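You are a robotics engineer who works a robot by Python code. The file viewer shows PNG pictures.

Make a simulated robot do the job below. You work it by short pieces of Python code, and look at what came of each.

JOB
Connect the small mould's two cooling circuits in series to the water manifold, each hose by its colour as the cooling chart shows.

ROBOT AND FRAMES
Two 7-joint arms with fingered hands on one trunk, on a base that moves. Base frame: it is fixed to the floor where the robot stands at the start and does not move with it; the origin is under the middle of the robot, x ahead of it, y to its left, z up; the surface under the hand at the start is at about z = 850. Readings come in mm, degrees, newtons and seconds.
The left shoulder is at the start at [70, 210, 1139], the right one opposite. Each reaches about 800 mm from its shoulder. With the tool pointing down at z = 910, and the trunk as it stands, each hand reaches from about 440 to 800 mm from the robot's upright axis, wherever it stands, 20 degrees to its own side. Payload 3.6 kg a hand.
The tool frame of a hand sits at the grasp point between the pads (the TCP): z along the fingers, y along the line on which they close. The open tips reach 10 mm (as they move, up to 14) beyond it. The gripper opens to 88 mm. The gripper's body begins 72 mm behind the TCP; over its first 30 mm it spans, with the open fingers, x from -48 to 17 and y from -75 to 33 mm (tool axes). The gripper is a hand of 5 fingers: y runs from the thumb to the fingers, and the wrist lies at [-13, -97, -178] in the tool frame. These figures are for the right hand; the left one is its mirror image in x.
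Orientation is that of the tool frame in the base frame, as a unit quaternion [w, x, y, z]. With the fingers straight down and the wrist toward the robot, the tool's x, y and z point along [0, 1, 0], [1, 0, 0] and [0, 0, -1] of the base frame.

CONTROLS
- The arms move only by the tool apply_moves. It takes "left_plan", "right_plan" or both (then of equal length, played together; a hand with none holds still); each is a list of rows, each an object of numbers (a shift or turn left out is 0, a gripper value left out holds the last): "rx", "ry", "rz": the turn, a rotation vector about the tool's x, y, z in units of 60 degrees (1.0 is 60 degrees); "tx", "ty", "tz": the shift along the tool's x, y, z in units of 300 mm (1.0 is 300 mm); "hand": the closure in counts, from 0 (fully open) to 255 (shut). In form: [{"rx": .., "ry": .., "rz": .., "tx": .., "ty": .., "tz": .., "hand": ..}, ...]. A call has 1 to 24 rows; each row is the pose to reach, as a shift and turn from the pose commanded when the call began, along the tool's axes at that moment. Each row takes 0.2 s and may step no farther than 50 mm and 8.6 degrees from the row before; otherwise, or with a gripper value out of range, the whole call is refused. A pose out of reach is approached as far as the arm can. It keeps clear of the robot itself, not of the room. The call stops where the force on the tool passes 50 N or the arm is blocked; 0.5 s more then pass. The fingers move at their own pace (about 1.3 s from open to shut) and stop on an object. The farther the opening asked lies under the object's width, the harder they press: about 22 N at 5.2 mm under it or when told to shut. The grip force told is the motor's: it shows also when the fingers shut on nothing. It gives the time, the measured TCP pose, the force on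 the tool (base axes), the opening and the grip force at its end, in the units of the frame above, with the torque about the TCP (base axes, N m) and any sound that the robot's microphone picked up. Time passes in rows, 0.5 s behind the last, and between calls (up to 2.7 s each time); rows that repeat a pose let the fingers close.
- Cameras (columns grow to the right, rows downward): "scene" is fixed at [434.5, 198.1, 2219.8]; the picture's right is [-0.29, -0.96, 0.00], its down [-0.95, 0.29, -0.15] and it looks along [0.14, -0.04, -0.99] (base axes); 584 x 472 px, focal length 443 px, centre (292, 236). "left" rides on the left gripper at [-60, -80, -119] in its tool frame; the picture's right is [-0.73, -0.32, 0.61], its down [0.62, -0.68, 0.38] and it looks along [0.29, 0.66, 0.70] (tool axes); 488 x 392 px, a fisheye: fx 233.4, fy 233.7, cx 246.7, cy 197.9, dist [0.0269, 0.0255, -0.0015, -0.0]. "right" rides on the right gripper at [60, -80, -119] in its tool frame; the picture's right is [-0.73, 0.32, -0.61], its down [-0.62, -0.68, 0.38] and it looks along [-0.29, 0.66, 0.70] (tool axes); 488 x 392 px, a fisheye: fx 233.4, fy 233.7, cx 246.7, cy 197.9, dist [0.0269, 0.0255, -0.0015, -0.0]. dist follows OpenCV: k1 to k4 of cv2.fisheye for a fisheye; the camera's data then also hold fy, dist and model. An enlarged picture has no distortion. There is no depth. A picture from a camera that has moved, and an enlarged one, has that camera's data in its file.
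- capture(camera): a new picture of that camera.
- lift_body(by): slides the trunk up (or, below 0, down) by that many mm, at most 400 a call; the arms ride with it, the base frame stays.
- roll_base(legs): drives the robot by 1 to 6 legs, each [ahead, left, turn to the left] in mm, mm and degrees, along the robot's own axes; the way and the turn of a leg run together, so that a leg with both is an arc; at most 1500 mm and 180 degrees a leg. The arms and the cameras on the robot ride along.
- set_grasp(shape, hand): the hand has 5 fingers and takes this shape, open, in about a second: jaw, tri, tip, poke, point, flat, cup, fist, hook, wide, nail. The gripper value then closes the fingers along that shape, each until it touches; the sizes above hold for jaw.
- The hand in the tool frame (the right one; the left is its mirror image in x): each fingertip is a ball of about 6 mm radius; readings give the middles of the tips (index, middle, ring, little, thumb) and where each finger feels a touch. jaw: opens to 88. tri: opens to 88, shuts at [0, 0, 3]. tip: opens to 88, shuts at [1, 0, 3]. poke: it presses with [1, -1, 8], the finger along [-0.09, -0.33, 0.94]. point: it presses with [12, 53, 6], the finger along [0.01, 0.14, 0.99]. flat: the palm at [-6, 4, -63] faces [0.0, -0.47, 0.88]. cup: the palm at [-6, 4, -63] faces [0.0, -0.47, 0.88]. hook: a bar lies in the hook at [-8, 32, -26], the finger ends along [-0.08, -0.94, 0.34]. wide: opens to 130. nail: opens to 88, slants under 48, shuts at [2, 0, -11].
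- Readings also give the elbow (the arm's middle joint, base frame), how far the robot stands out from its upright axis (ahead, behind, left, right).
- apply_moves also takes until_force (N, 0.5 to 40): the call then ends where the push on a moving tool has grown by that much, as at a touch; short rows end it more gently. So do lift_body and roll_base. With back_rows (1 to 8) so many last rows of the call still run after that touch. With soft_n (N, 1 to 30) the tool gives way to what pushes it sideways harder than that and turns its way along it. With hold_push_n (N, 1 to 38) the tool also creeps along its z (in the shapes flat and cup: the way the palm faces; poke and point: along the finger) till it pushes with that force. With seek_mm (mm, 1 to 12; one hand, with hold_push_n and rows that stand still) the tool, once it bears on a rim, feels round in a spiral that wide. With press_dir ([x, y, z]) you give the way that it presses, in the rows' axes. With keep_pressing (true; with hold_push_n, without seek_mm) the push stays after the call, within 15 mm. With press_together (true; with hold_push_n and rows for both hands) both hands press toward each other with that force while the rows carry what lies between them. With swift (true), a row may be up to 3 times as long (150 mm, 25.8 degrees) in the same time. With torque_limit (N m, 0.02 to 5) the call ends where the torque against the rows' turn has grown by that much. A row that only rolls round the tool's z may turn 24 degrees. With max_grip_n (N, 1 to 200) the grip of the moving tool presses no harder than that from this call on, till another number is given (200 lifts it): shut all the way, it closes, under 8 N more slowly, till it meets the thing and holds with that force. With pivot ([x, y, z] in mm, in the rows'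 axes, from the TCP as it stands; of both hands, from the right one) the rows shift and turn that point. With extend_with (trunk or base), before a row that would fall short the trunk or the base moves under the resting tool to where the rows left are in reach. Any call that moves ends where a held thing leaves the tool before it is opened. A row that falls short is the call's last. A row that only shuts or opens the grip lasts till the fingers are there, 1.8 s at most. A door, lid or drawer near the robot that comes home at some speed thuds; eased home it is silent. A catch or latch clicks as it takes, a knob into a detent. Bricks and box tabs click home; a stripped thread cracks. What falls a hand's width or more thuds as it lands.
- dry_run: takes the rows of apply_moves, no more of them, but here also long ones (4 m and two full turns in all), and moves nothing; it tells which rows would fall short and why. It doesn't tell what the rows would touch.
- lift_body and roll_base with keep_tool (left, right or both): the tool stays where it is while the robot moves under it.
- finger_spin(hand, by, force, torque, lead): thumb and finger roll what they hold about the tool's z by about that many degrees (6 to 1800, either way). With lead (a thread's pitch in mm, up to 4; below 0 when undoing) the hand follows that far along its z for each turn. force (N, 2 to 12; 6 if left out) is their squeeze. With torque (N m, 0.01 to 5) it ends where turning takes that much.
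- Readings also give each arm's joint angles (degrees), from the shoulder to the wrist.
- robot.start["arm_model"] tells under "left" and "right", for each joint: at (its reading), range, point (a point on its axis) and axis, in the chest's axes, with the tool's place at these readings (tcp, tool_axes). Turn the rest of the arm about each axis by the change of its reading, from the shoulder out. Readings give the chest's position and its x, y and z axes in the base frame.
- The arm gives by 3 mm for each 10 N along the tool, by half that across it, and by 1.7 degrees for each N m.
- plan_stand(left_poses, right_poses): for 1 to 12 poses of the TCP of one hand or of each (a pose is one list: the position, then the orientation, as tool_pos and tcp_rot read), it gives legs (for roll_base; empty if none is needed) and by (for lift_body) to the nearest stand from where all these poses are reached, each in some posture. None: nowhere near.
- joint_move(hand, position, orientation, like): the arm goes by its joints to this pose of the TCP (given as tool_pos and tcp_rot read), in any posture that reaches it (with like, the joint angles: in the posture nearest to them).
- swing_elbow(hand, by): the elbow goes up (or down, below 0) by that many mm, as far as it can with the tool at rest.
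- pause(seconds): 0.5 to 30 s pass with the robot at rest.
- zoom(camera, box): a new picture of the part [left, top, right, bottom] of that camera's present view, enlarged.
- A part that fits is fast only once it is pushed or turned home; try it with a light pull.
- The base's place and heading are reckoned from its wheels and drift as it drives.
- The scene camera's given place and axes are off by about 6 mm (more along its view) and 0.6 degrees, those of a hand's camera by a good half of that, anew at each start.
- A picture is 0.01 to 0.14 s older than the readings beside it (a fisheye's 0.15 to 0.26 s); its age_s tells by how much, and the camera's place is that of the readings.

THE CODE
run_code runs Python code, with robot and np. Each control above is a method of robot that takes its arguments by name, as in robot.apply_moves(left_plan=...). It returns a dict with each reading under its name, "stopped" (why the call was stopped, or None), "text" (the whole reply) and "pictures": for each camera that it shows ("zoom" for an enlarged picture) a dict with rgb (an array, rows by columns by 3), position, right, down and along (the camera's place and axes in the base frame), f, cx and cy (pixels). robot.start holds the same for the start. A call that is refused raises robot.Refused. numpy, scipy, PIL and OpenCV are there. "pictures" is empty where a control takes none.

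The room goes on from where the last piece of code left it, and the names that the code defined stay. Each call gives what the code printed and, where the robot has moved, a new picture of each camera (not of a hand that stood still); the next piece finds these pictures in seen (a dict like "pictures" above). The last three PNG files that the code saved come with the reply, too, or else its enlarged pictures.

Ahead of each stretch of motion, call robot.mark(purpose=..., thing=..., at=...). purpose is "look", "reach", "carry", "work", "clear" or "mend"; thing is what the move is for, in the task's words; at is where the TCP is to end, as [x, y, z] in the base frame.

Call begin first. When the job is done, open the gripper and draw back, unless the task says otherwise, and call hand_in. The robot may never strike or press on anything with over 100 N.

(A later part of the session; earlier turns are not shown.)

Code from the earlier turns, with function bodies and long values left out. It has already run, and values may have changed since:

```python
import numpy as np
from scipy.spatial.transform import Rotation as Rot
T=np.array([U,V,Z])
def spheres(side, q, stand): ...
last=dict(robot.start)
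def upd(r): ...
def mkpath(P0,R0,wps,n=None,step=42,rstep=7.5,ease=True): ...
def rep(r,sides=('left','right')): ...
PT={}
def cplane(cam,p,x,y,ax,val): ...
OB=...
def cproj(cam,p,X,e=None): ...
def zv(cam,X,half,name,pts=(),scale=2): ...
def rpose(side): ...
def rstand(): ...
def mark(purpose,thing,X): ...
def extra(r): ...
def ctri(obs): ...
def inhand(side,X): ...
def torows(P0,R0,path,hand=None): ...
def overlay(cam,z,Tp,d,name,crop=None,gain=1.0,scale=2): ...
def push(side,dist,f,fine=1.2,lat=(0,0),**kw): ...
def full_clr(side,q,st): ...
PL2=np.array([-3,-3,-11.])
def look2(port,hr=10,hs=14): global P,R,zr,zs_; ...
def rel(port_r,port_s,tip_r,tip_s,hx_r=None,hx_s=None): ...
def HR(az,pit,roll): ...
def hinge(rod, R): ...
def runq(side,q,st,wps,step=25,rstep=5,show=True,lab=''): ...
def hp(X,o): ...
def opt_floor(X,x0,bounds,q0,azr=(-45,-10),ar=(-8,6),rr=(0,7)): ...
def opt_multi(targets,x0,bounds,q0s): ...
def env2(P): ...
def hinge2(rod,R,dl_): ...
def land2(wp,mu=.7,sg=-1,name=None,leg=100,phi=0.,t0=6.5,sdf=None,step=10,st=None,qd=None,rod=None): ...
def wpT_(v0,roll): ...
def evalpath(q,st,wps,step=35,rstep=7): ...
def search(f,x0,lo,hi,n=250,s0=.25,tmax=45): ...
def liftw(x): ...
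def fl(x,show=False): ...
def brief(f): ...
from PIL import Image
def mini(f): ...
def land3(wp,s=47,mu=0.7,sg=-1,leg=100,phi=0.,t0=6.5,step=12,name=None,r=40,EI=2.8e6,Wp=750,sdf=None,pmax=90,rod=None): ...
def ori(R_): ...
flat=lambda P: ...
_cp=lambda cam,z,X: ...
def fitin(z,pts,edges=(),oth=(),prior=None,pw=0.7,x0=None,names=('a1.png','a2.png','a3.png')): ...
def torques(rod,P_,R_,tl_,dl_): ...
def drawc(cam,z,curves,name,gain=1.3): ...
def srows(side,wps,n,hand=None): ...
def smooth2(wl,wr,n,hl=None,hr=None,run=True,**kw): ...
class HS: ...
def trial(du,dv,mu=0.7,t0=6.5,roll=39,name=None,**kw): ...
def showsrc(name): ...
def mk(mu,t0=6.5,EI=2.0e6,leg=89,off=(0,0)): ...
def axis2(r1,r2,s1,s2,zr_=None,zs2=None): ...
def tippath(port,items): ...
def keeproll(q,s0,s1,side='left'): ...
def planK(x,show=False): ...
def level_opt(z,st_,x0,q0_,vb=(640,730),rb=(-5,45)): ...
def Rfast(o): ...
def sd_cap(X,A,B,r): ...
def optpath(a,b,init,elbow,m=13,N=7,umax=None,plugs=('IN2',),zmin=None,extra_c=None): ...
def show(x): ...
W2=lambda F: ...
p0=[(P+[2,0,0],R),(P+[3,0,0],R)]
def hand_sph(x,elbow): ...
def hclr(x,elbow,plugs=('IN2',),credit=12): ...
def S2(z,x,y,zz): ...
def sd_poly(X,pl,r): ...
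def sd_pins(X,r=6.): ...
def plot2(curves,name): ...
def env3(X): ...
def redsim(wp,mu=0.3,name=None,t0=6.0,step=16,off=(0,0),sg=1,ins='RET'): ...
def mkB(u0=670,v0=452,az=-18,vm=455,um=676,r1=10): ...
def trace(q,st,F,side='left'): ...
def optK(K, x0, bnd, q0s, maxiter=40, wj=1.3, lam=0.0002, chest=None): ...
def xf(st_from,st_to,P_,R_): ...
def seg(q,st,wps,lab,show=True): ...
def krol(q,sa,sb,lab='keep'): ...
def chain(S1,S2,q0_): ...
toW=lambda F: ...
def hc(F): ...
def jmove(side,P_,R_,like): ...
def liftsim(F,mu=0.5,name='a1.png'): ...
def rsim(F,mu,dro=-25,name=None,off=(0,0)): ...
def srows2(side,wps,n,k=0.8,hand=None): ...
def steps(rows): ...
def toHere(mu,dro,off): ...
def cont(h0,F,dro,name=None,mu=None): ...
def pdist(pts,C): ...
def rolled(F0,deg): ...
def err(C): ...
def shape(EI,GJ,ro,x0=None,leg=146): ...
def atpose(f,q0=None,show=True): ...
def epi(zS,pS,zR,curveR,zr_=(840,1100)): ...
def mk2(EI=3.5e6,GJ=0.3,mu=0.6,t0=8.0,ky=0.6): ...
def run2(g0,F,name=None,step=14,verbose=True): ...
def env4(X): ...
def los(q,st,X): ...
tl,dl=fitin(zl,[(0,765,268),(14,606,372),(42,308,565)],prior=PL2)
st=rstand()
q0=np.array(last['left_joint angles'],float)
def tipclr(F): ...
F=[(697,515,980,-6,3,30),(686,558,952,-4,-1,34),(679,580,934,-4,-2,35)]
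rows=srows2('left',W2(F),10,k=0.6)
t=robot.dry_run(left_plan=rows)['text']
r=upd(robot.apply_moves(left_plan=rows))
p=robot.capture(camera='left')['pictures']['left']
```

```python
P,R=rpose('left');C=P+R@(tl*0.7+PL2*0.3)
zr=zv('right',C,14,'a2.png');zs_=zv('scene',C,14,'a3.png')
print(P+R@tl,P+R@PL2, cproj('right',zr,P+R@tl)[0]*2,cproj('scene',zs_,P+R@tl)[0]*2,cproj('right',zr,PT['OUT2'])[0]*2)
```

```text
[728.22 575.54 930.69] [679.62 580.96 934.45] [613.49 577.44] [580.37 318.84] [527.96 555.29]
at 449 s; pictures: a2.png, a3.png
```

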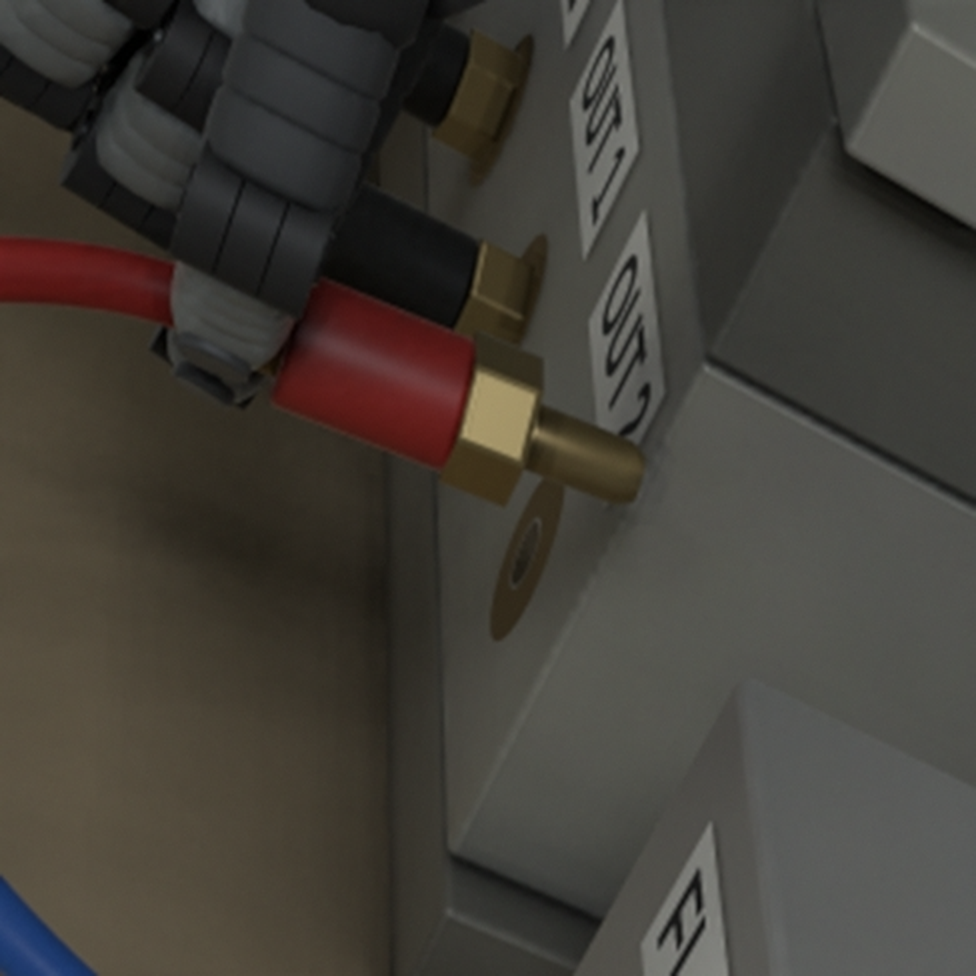

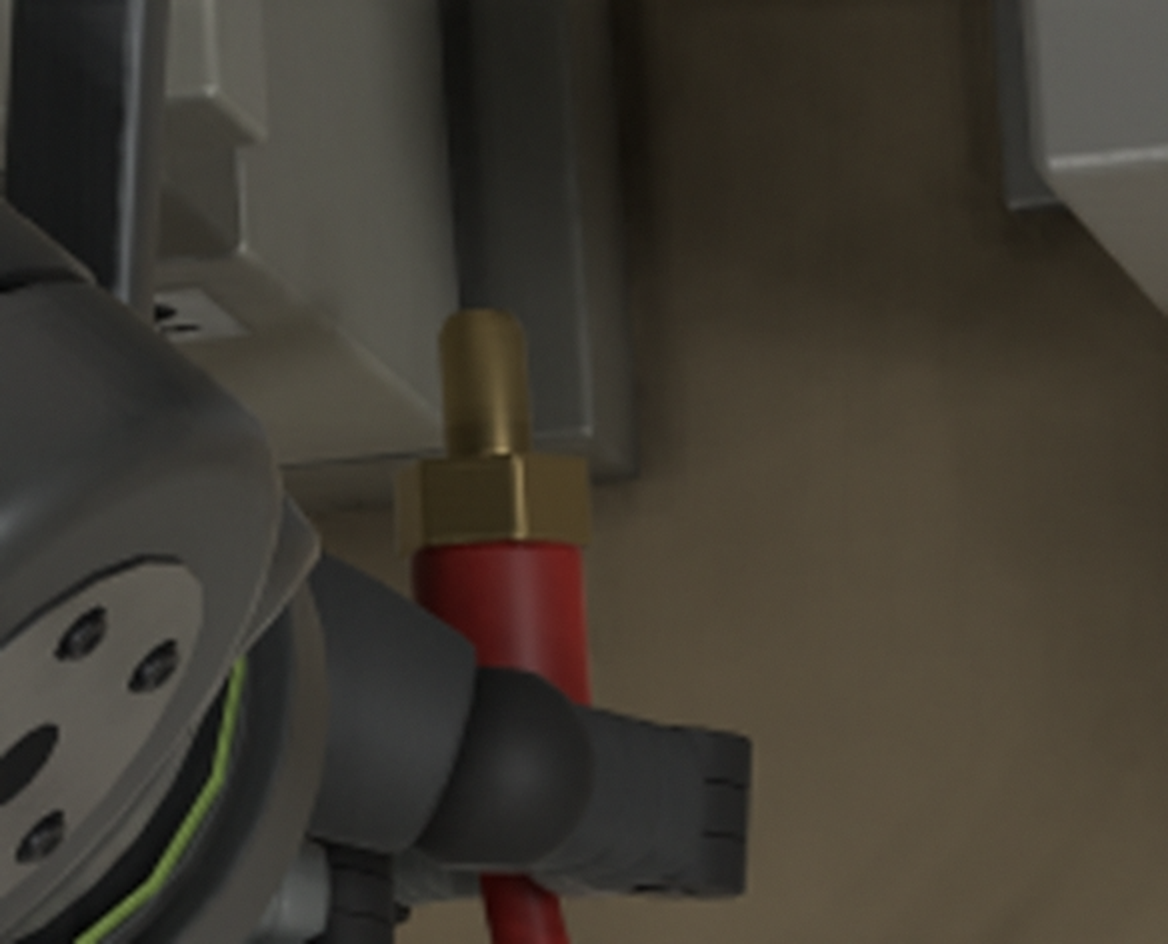

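```python
Xt,e=ctri([('right',zr,638,476),('scene',zs_,482,318)]);print(Xt,e)
d=axis2((638,476),(300,340),(482,318),(503,680))
tl_old=tl.copy();print(inhand('left',Xt),R.T@d,np.linalg.norm(Xt-(P+R@PL2)))
```

```text
[726.92 582.43 940.86] [0.24 0.24]
az -2.3 pitch 7.1
[-49.88  -3.55 -20.09] [-0.99 -0.06 -0.14] 47.755320632593325
at 449 s; pictures: none, as the robot has not moved
```

```python
tl=inhand('left',Xt);dl=R.T@d
q0=np.array(last['left_joint angles'],float);st=rstand()
F=[(679,603,916,-6,-5,35),(679,624,902,-8,-7,35)]
qs=runq('left',q0,st,W2(F));print(tipclr(F))
rows=srows2('left',W2(F),7,k=0.6);print(steps(rows))
t=robot.dry_run(left_plan=rows)['text'];print(t.split('\n')[0])
assert 'every row is in reach' in t
r=upd(robot.apply_moves(left_plan=rows));rep(r,('left',));print(rpose('left')[0],extra(r))
z2=zv('right',[660,600,910],50,'a1.png')
look2('OUT2',11,14)
print(P+R@tl,P+R@PL2, cproj('right',zr,P+R@tl)[0]*2,cproj('scene',zs_,P+R@tl)[0]*2,cproj('right',zr,PT['OUT2'])[0]*2,cproj('scene',zs_,PT['OUT2'])[0]*2)
```

```text
jm 43 card 12 mould 17 wall 116 err 0.0 q [  32.   91. -104.   85.  107.  -26.  102.]
[np.float64(4.3), np.float64(6.5), np.float64(4.7)]
([4, 8, 10, 10, 10, 8, 4], [1, 1, 1, 1, 1, 1, 0])
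every row is in reach
t 450.6 stopped None stand [ 198.62  297.09  -39.03 1388.4 ]
left P [670.05 624.88 893.2 ] F [ 0.23 -0.67 -0.9 ] w 3.5 g 7.0 q [31.5, 91.2, -103.6, 84.7, 106.9, -26.3, 102.7]
[671.37 619.87 893.2 ] ['left_touch: [[-5.5, 2.5, -10.7], -, -, -, [-2.5, -6.8, -10.5]]', "left joints allow a turn about the tool's z of: [20.0, -60.0]"]
[723.86 621.3  905.34] [676.17 623.05 903.49] [571.59 560.  ] [711.81 347.17] [614.28 575.43] [582.06 283.55]
at 451 s; pictures: scene, left, a1.png, a2.png, a3.png
```

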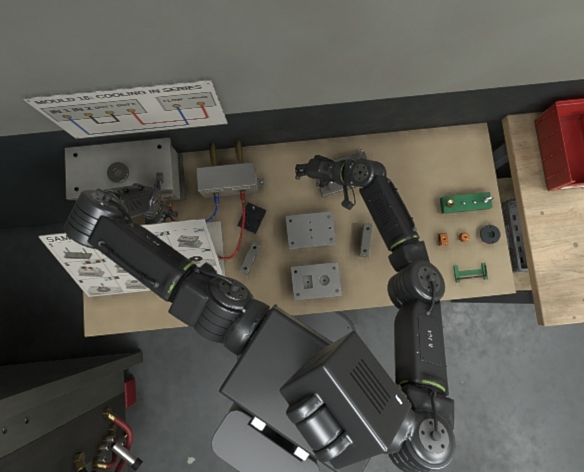

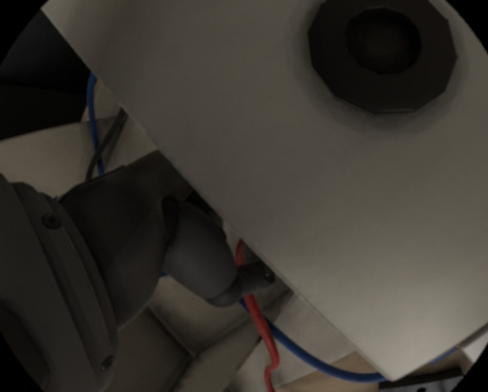

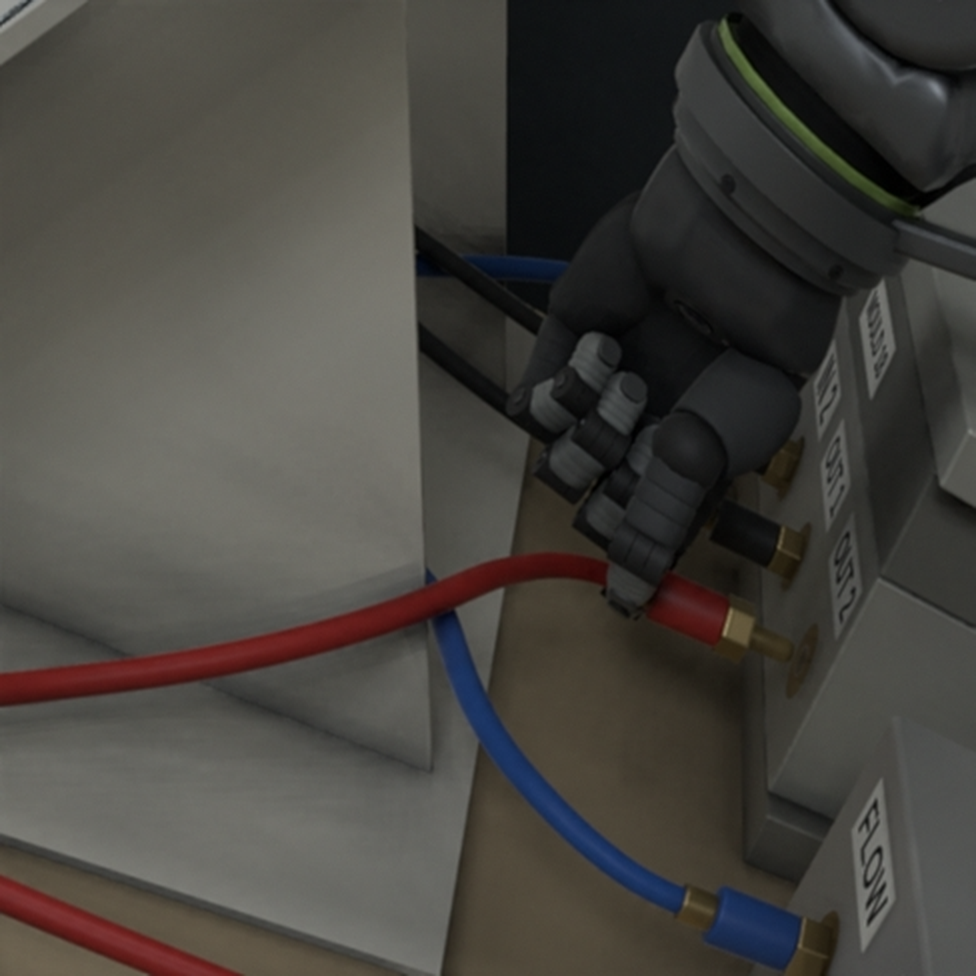

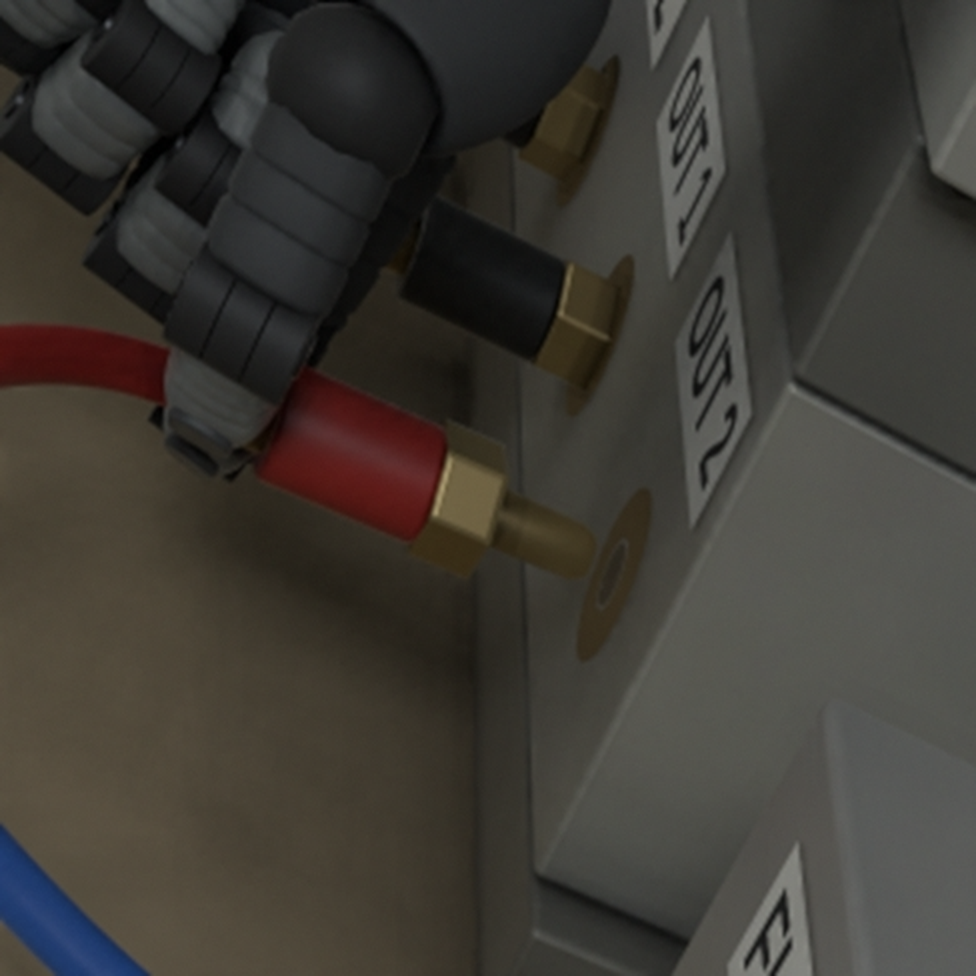

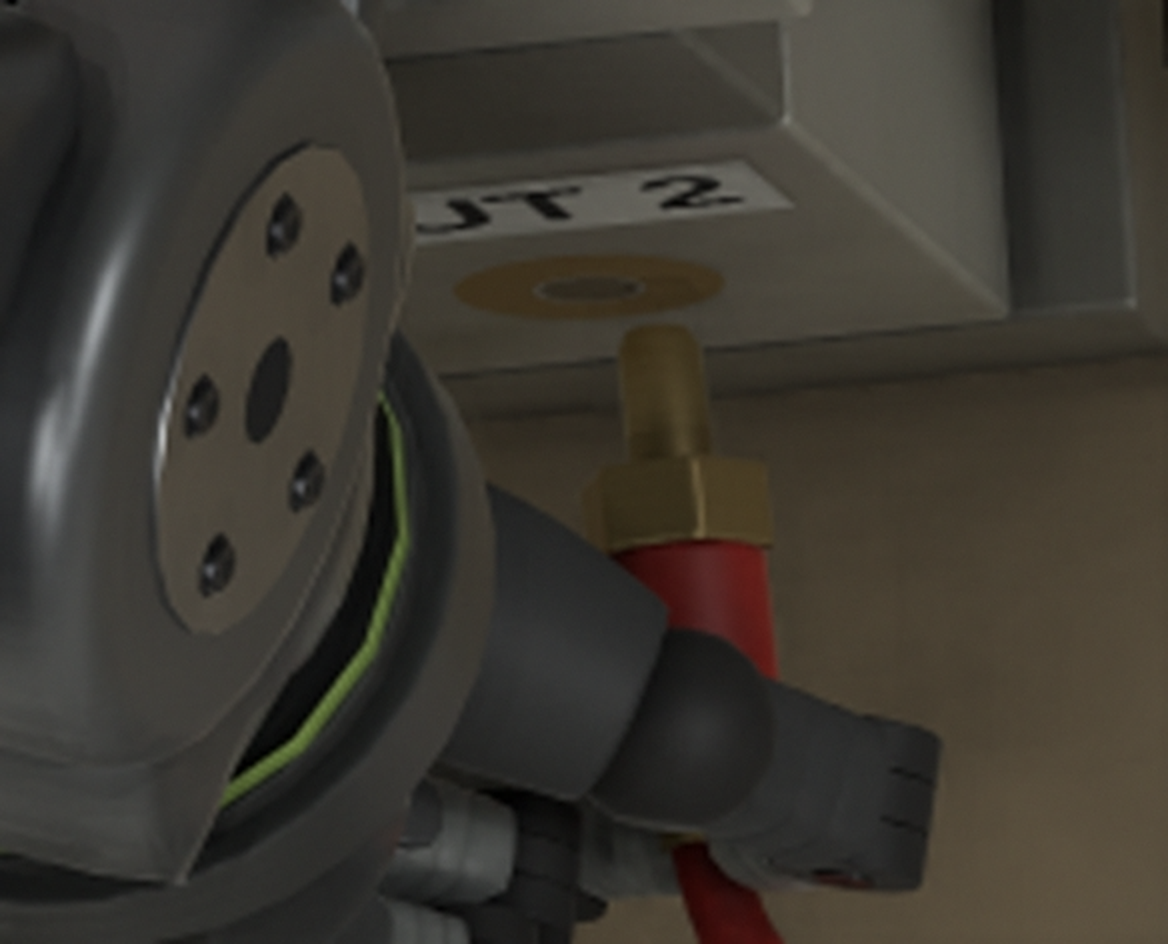

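```python
dd=rel((613,575),(588,287),(590,553),(660,332))
d=axis2((590,553),(285,425),(660,332),(695,640))
rr=robot.capture(camera='right');print([k for k in rr.keys()]);print(rr['text'][:1500])
print(last['left_wrist_torque'] if 'left_wrist_torque' in last else [k for k in last])
z1=zv('right',[720,700,1030],45,'a1.png');z2=zv('scene',[700,690,1030],35,'a2.png')
X,r_,_,_=spheres('left',np.array(last['left_joint angles']),rstand());print(np.round(OB['mould'](X)-r_));print(np.round(OB['card'](X)-r_))
```

```text
tip-port [-6.11 -7.95  5.21] [0.28 0.28]
az 1.9 pitch 3.2
['stopped', 'text', 'taken', 'pictures']
taken
[0.01, 0.04, 0.03]
[ 46.  47.  45.  43.  36.  39.  30.  23.  33.  31.  24.  49.  46.  39.
  64.  62.  54.  79.  77.  68.  24.  20.  53.  50.  25.  18.  31.  56.
  61.  83. 113. 143. 173. 203. 233. 263. 293. 323. 329. 442. 398. 364.]
[ 75.  64.  53.  85. 107.  67.  79.  93.  93. 116. 116.  86. 111. 110.
  81. 107. 106.  78. 106. 102. 101. 103.  88.  80.  64. 148. 123.  46.
  34.  26.  23.  33.  52.  75. 100. 126. 154. 182. 182. 258. 228. 206.]
at 451 s; pictures: a1.png, a2.png
```

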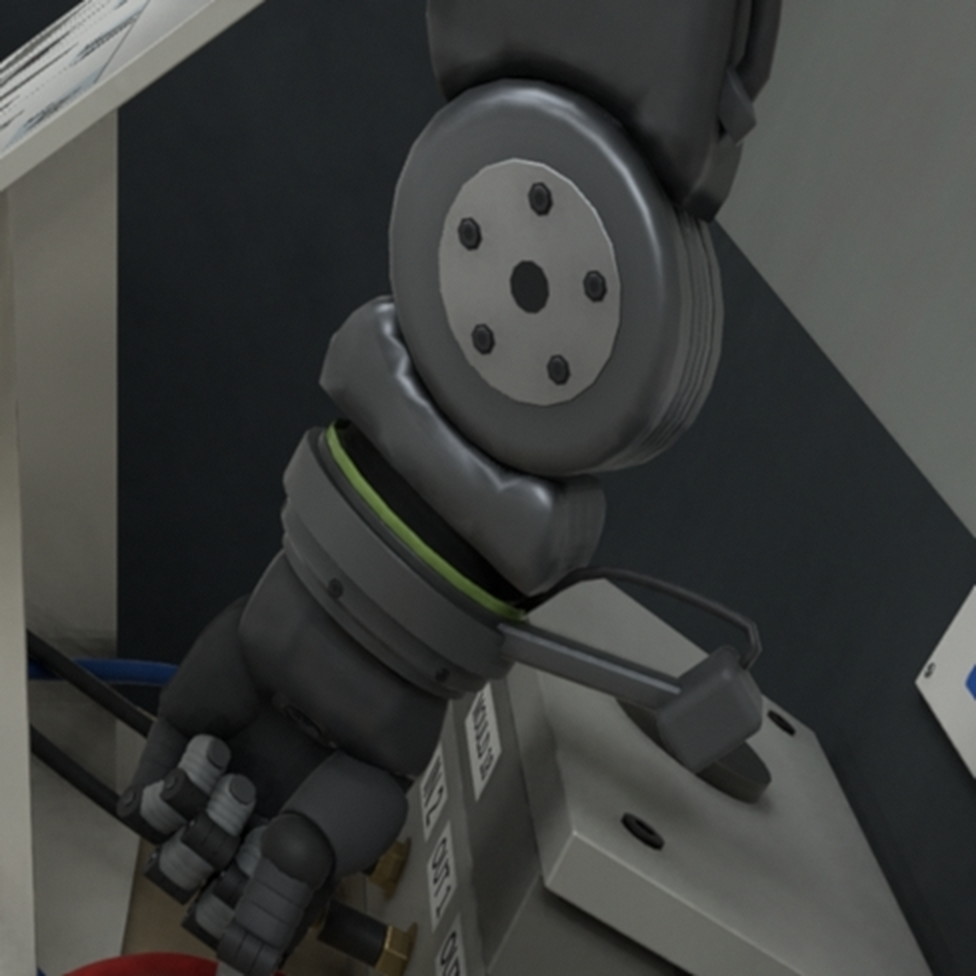

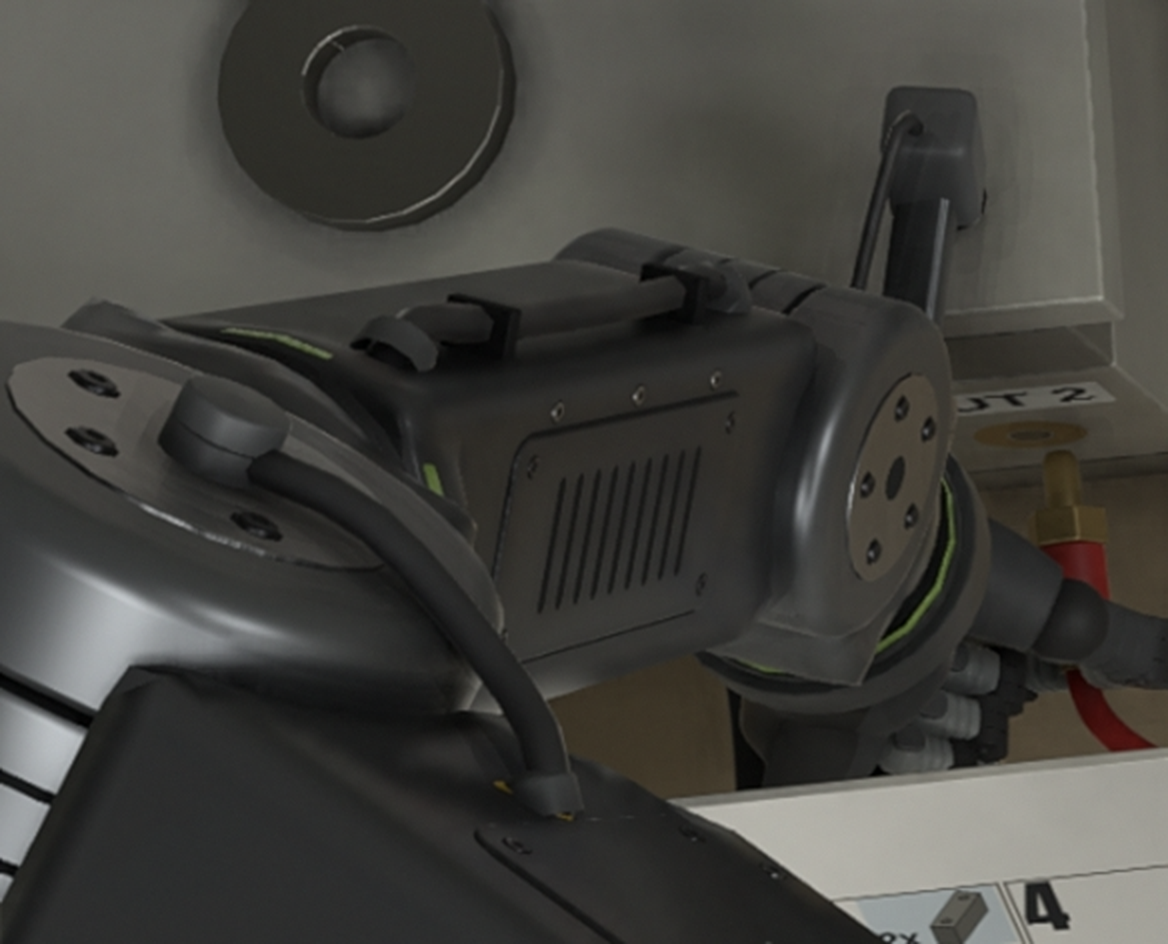

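```python
P,R=rpose('left');print(ori(R))
tl=inhand('left',PT['OUT2']+dd);dl=R.T@d;print(tl,dl)
q0=np.array(last['left_joint angles'],float);st=rstand()
for o in [(-8,-7,35),(-8,-5,35),(-8,-3,35),(-10,-9,35),(-5,-5,35),(-3,-3,36),(-12,-7,35),(-8,-7,30),(-8,-7,25)]:
    wp=tippath('OUT2',[((-3,0,0),o),((18,0,0),o)]);qs=runq('left',q0,st,wp,show=False)
    X,r_,_,_=spheres('left',qs[-1],st);c=OB['mould'](X)-r_;dd_=HR(*o)@dl
    print(o,'plug az/pit',np.degrees([np.arctan2(dd_[1],dd_[0]),np.arcsin(dd_[2])]).round(1),'mould',[(int(i),round(c[i])) for i in np.argsort(c)[:5]],'card',min(full_clr('left',x,st)[0] for x in qs),qs[-1].round())
X,r_,_,_=spheres('left',q0,st)
print(HS.round())
pts=[np.r_[X[i],r_[i]] for i in (7,10,20,21,24,25,26)]+[np.r_[732,v,1003,1] for v in(590,640,690,740,790)]
z1=zv('right',[720,680,1000],25,'a1.png',pts)
```

```text
(np.float64(-7.788009321224416), np.float64(-7.193878541440726), np.float64(34.72019037386155))
[-52.     1.39 -23.14] [-0.97  0.04 -0.24]
(-8, -7, 35) plug az/pit [1.8 3.4] mould [(21, 0), (7, 4), (20, 4), (10, 5), (24, 8)] card 22 [  32.   89. -103.   78.  114.  -29.   95.]
(-8, -5, 35) plug az/pit [1.8 5.3] mould [(21, 4), (10, 6), (20, 7), (7, 7), (24, 10)] card 17 [  32.   89. -104.   79.  113.  -25.   96.]
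(-8, -3, 35) plug az/pit [1.8 7.3] mould [(10, 7), (21, 7), (20, 9), (7, 10), (9, 11)] card 10 [  31.   89. -104.   80.  112.  -22.   97.]
(-10, -9, 35) plug az/pit [-0.3  1.4] mould [(21, -4), (7, 1), (20, 1), (10, 2), (24, 6)] card 27 [  33.   88. -103.   77.  115.  -32.   92.]
(-5, -5, 35) plug az/pit [4.8 5.3] mould [(21, 5), (7, 7), (10, 8), (20, 8), (24, 10)] card 15 [  32.   89. -104.   80.  113.  -25.  100.]
(-3, -3, 36) plug az/pit [7.  7.1] mould [(21, 9), (7, 10), (10, 11), (20, 11), (24, 13)] card 10 [  31.   89. -104.   81.  115.  -22.  100.]
(-12, -7, 35) plug az/pit [-2.2  3.4] mould [(21, -1), (10, 1), (20, 2), (7, 3), (24, 7)] card 21 [  32.   89. -103.   78.  114.  -29.   91.]
(-8, -7, 30) plug az/pit [0.8 4.2] mould [(21, 1), (10, 5), (7, 5), (20, 5), (24, 9)] card 19 [  32.   89. -102.   81.   98.  -30.  110.]
(-8, -7, 25) plug az/pit [-0.2  4.9] mould [(21, 2), (10, 5), (20, 5), (7, 6), (25, 9)] card 17 [  33.   89. -101.   84.   85.  -34.  122.]
[[   1.   10.  -11.    7.]
 [   1.  -12.  -11.    7.]
 [   1.  -32.  -12.   10.]
 [   2.   24.  -14.    8.]
 [   4.   42.  -30.    9.]
 [   2.  -40.  -38.   11.]
 [   3.  -42.  -62.   14.]
 [   2.  -42.  -90.   17.]
 [   8.   10.  -35.    9.]
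 [   8.   42.  -40.    9.]
 [   8.   18.  -68.   12.]
 [  -8.   10.  -35.    9.]
 [  -8.   42.  -40.    9.]
 [  -8.   18.  -68.   12.]
 [ -24.   10.  -35.    9.]
 [ -24.   42.  -40.    9.]
 [ -23.   18.  -68.   12.]
 [ -39.   10.  -35.    9.]
 [ -39.   42.  -40.    9.]
 [ -37.   18.  -68.   12.]
 [   0.  -12.  -85.   18.]
 [   0.  -38. -108.   19.]
 [ -30.  -12.  -85.   18.]
 [ -30.  -38. -108.   19.]
 [ -13.  -64. -134.   36.]
 [  63.  -87. -126.   17.]
 [  30.  -80. -135.   12.]]
at 451 s; pictures: a1.png
```

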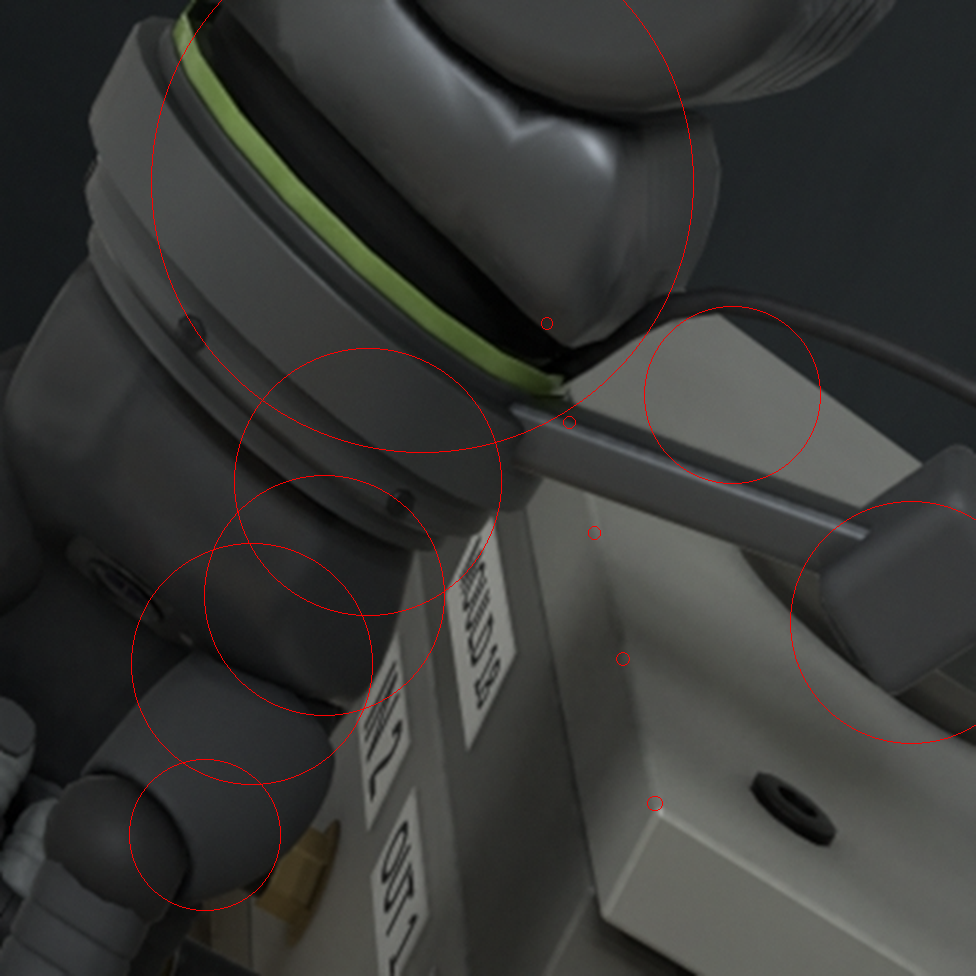

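```python
p=robot.capture(camera='left')['pictures']['left']
p0=r['pictures']['left'];print(np.array(p['position'])-np.array(p0['position']),T@(np.array(p['position'])-np.array(p0['position'])),np.array(p['along'])-np.array(p0['along']))
print(r['text'])
print(X[5],X[6],X[7],cplane('right',z1,335/2,755/2,1,X[6][1]),cplane('right',z1,335/2,755/2,1,X[6][1]+15))
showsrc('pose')
```

```text
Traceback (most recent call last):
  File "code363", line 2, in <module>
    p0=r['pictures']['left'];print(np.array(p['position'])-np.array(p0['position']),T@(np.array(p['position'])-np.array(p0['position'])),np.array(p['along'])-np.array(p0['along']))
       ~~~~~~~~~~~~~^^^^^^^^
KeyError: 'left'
at 451 s; pictures: none, as the robot has not moved
```

```python
print(list(seen.keys()))
print(r['text'])
Pb=np.array(last['left_tool_pos']);qb=last['left_tcp_rot'];Rb=Rot.from_quat([qb[1],qb[2],qb[3],qb[0]]).as_matrix()
print('cam from reading',Pb+Rb@np.array([-60,-80,-119.]),'cam now',p['position'],seen['left']['position'] if 'left' in seen else None)
print(X[5],X[6],X[7],cplane('right',z1,335/2,755/2,1,X[6][1]),cplane('right',z1,335/2,755/2,1,X[6][1]+15))
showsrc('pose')
```

```text
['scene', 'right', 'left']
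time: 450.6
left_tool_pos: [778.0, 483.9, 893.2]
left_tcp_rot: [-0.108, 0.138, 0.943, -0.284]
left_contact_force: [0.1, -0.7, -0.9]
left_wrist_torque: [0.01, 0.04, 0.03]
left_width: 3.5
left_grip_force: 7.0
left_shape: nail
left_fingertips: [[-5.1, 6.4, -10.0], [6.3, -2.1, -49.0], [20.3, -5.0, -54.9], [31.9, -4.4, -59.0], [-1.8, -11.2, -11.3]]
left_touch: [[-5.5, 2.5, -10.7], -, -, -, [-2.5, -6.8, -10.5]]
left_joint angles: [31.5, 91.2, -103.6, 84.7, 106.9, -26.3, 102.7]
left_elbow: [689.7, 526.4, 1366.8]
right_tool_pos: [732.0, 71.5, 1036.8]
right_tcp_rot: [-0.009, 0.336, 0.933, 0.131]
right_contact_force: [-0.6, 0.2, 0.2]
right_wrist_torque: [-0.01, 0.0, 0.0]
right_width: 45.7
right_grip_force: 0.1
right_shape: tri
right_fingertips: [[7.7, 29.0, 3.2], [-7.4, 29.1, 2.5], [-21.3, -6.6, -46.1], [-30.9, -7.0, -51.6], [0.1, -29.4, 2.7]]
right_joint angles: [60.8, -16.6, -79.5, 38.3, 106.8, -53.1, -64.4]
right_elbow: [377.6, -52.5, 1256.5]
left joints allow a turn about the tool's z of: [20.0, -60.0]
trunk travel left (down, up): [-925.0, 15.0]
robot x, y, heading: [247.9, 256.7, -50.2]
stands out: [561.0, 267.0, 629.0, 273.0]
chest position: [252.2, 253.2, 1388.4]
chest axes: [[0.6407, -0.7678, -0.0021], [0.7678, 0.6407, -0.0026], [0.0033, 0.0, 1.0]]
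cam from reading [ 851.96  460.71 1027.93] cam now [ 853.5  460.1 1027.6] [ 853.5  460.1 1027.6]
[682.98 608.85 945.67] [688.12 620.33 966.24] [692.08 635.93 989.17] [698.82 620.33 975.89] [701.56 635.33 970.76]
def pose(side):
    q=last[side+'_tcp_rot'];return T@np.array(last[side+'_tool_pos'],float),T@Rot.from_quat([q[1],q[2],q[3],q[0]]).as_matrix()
at 451 s; pictures: none, as the robot has not moved
```

```python
Ct=np.array([[-0.73,-0.32,0.61],[0.62,-0.68,0.38],[0.29,0.66,0.70]]).T
Cb=np.array([p['right'],p['down'],p['along']]).T
U_,_,Vt=np.linalg.svd(Cb@Ct.T);Rn=U_@Vt
print('rot diff',np.degrees(Rot.from_matrix(Rn@Rb.T).as_rotvec()).round(2))
# relative move: what matters is the tip's offset from the port as seen
P,R=rpose('left')
dX=np.array([-3.,0,0])-dd;print(dX)
mark('carry','red hose plug to OUT 2',P+dX)
n=3;w=np.array([0.3,0.75,1.0])
rows=torows(P,R,[(P+dX*np.array([a**2,a,a]),R) for a in w])
r=upd(robot.apply_moves(left_plan=rows));rep(r,('left',));print(rpose('left')[0]-P,extra(r))
```

```text
rot diff [-0.11 -0.01 -0.18]
[ 3.11  7.95 -5.21]
t 451.5 stopped None stand [ 198.62  297.09  -39.03 1388.4 ]
left P [675.68 633.53 886.8 ] F [ 0.17 -0.88 -0.3 ] w 3.5 g 7.4 q [30.8, 89.9, -104.1, 81.6, 111.6, -25.9, 98.0]
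[ 5.64  8.65 -6.4 ] ['left_touch: [[-5.1, 3.1, -11.1], -, -, -, [-1.2, -6.3, -11.4]]', "left joints allow a turn about the tool's z of: [20.0, -60.0]"]
at 452 s; pictures: scene, left
```

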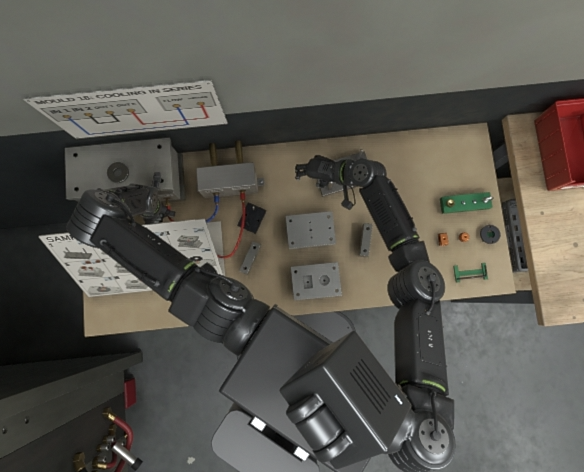

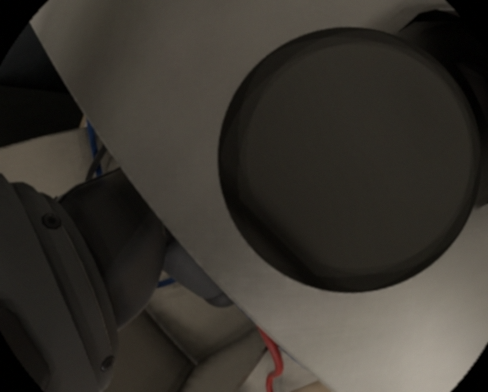

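```python
look2('OUT2',9,11)
print(P+R@tl, cproj('right',zr,P+R@tl)[0]*2,cproj('scene',zs_,P+R@tl)[0]*2,cproj('right',zr,PT['OUT2'])[0]*2,cproj('scene',zs_,PT['OUT2'])[0]*2)
```

```text
[732.33 635.41 898.38] [605.94 577.63] [578.63 291.96] [612.96 574.78] [582.06 283.55]
at 452 s; pictures: a2.png, a3.png
```

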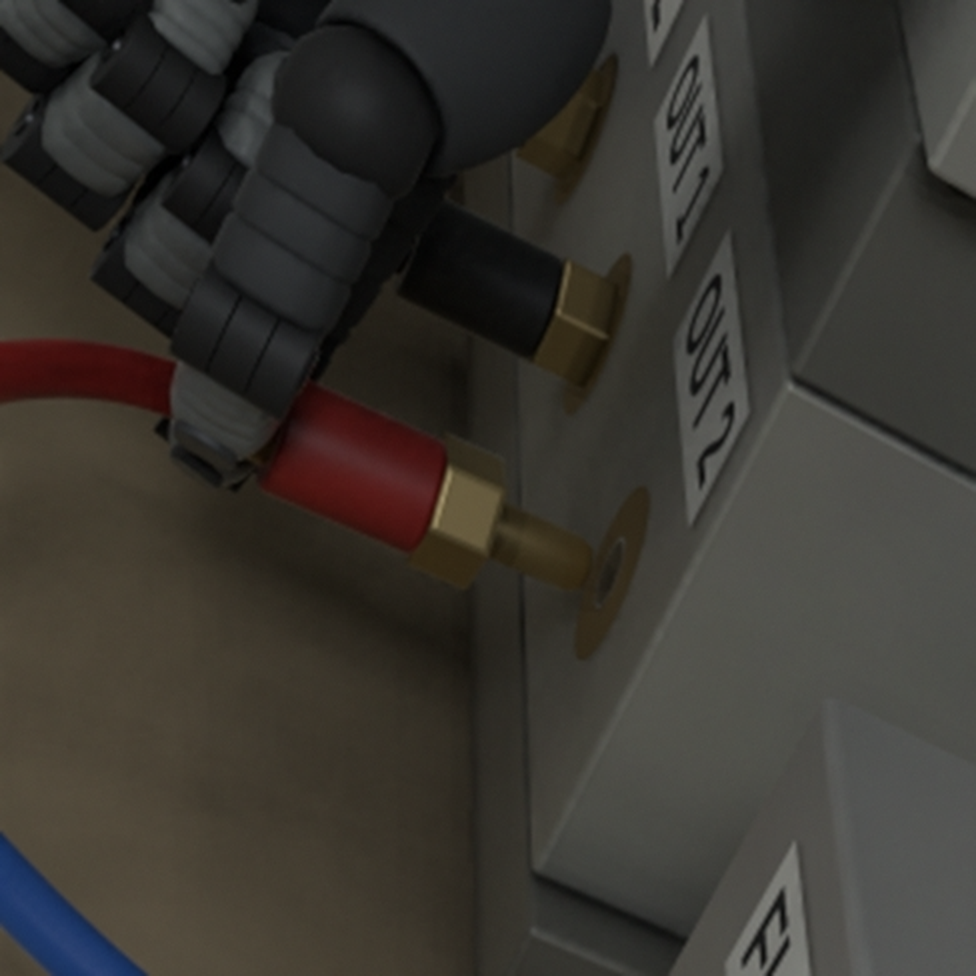

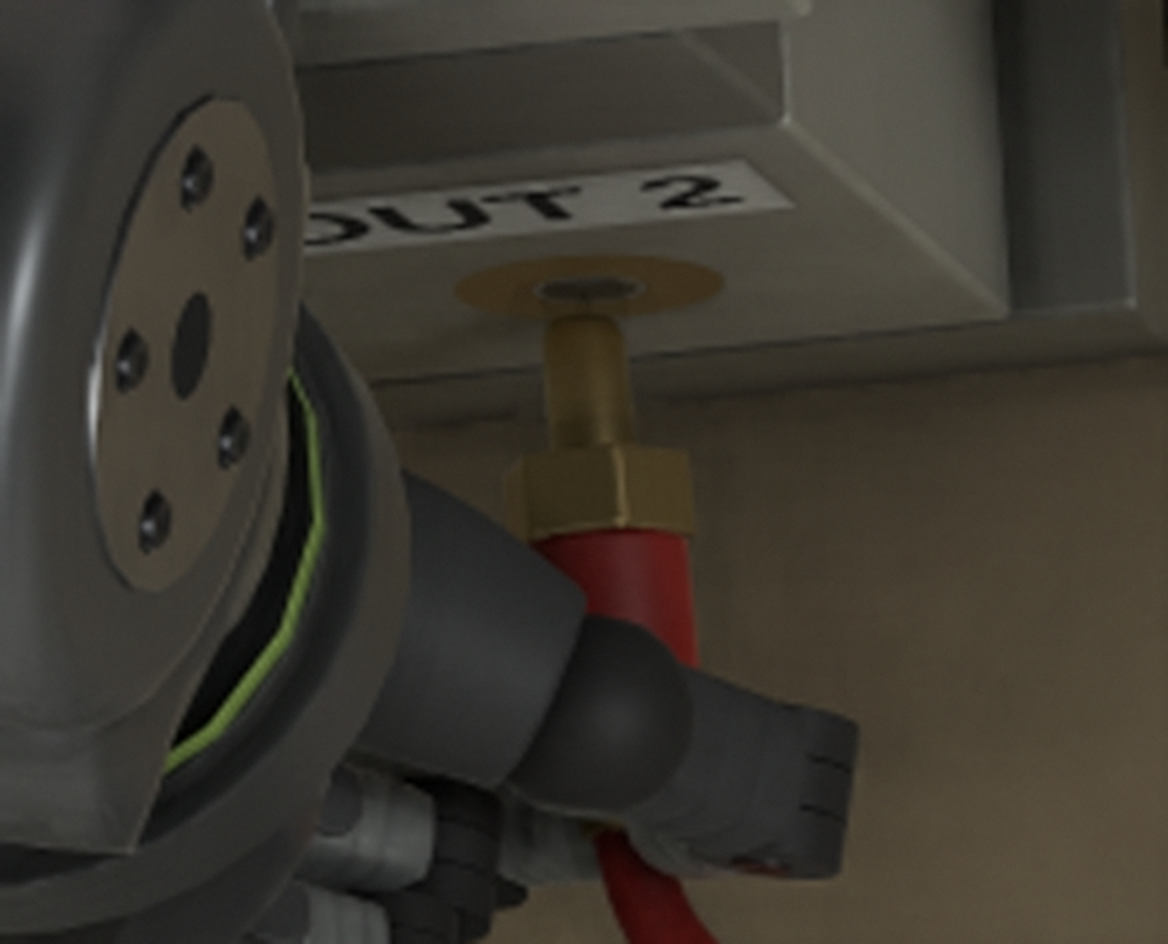

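```python
dd=rel((612,573),(588,288),(587,566),(585,322))
d=axis2((587,566),(287,438),(585,322),(613,600))
P,R=rpose('left');tl=inhand('left',PT['OUT2']+dd);dl=R.T@d;print(tl,dl,ori(R),P+R@PL2)
overlay('right',zr,PT['OUT2']+dd,d,'a2.png',gain=1.4)
```

```text
tip-port [-3.04  0.79 -1.09] [0.02 0.02]
az 1.3 pitch 3.0
[-49.45   1.31 -22.81] [-0.97  0.03 -0.23] (np.float64(-7.788009321224416), np.float64(-7.193878541440726), np.float64(34.72019037386155)) [681.81 631.7  897.09]
at 452 s; pictures: a2.png
```

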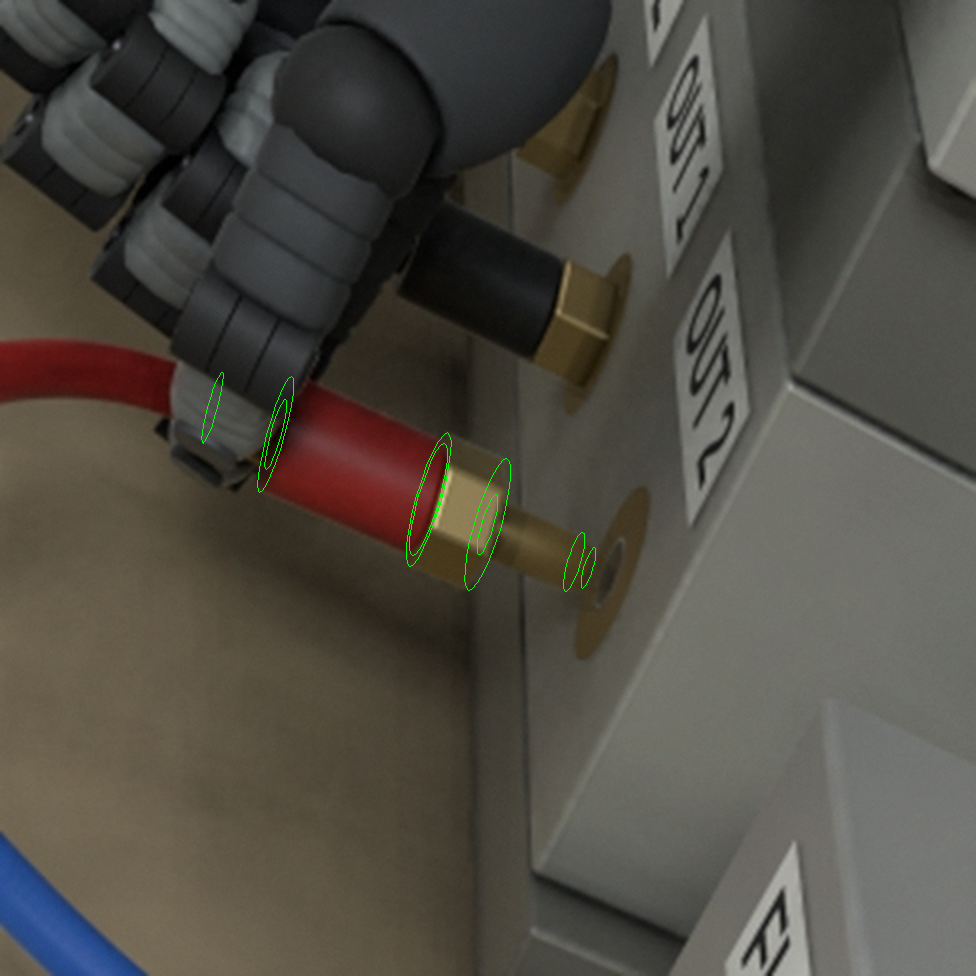

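```python
mark('work','red hose plug into OUT 2',P+[20,1,2])
r=push('left',7.2,4,fine=1.2,lat=(-0.75,1.0))
look2('OUT2',9,11)
```

```text
t 453.2 stopped None stand [ 196.51  298.    -39.03 1389.2 ]
left P [681.84 632.3  886.8 ] F [-3.71 -0.83 -0.7 ] w 3.4 g 6.9 q [31.1, 89.4, -103.6, 80.0, 114.1, -27.1, 95.3]
 tip [735.93 634.36 898.32] ['left_touch: [[-5.9, 3.6, -10.1], -, -, -, [-2.3, -7.3, -10.9]]']
at 453 s; pictures: scene, left, a2.png, a3.png
```

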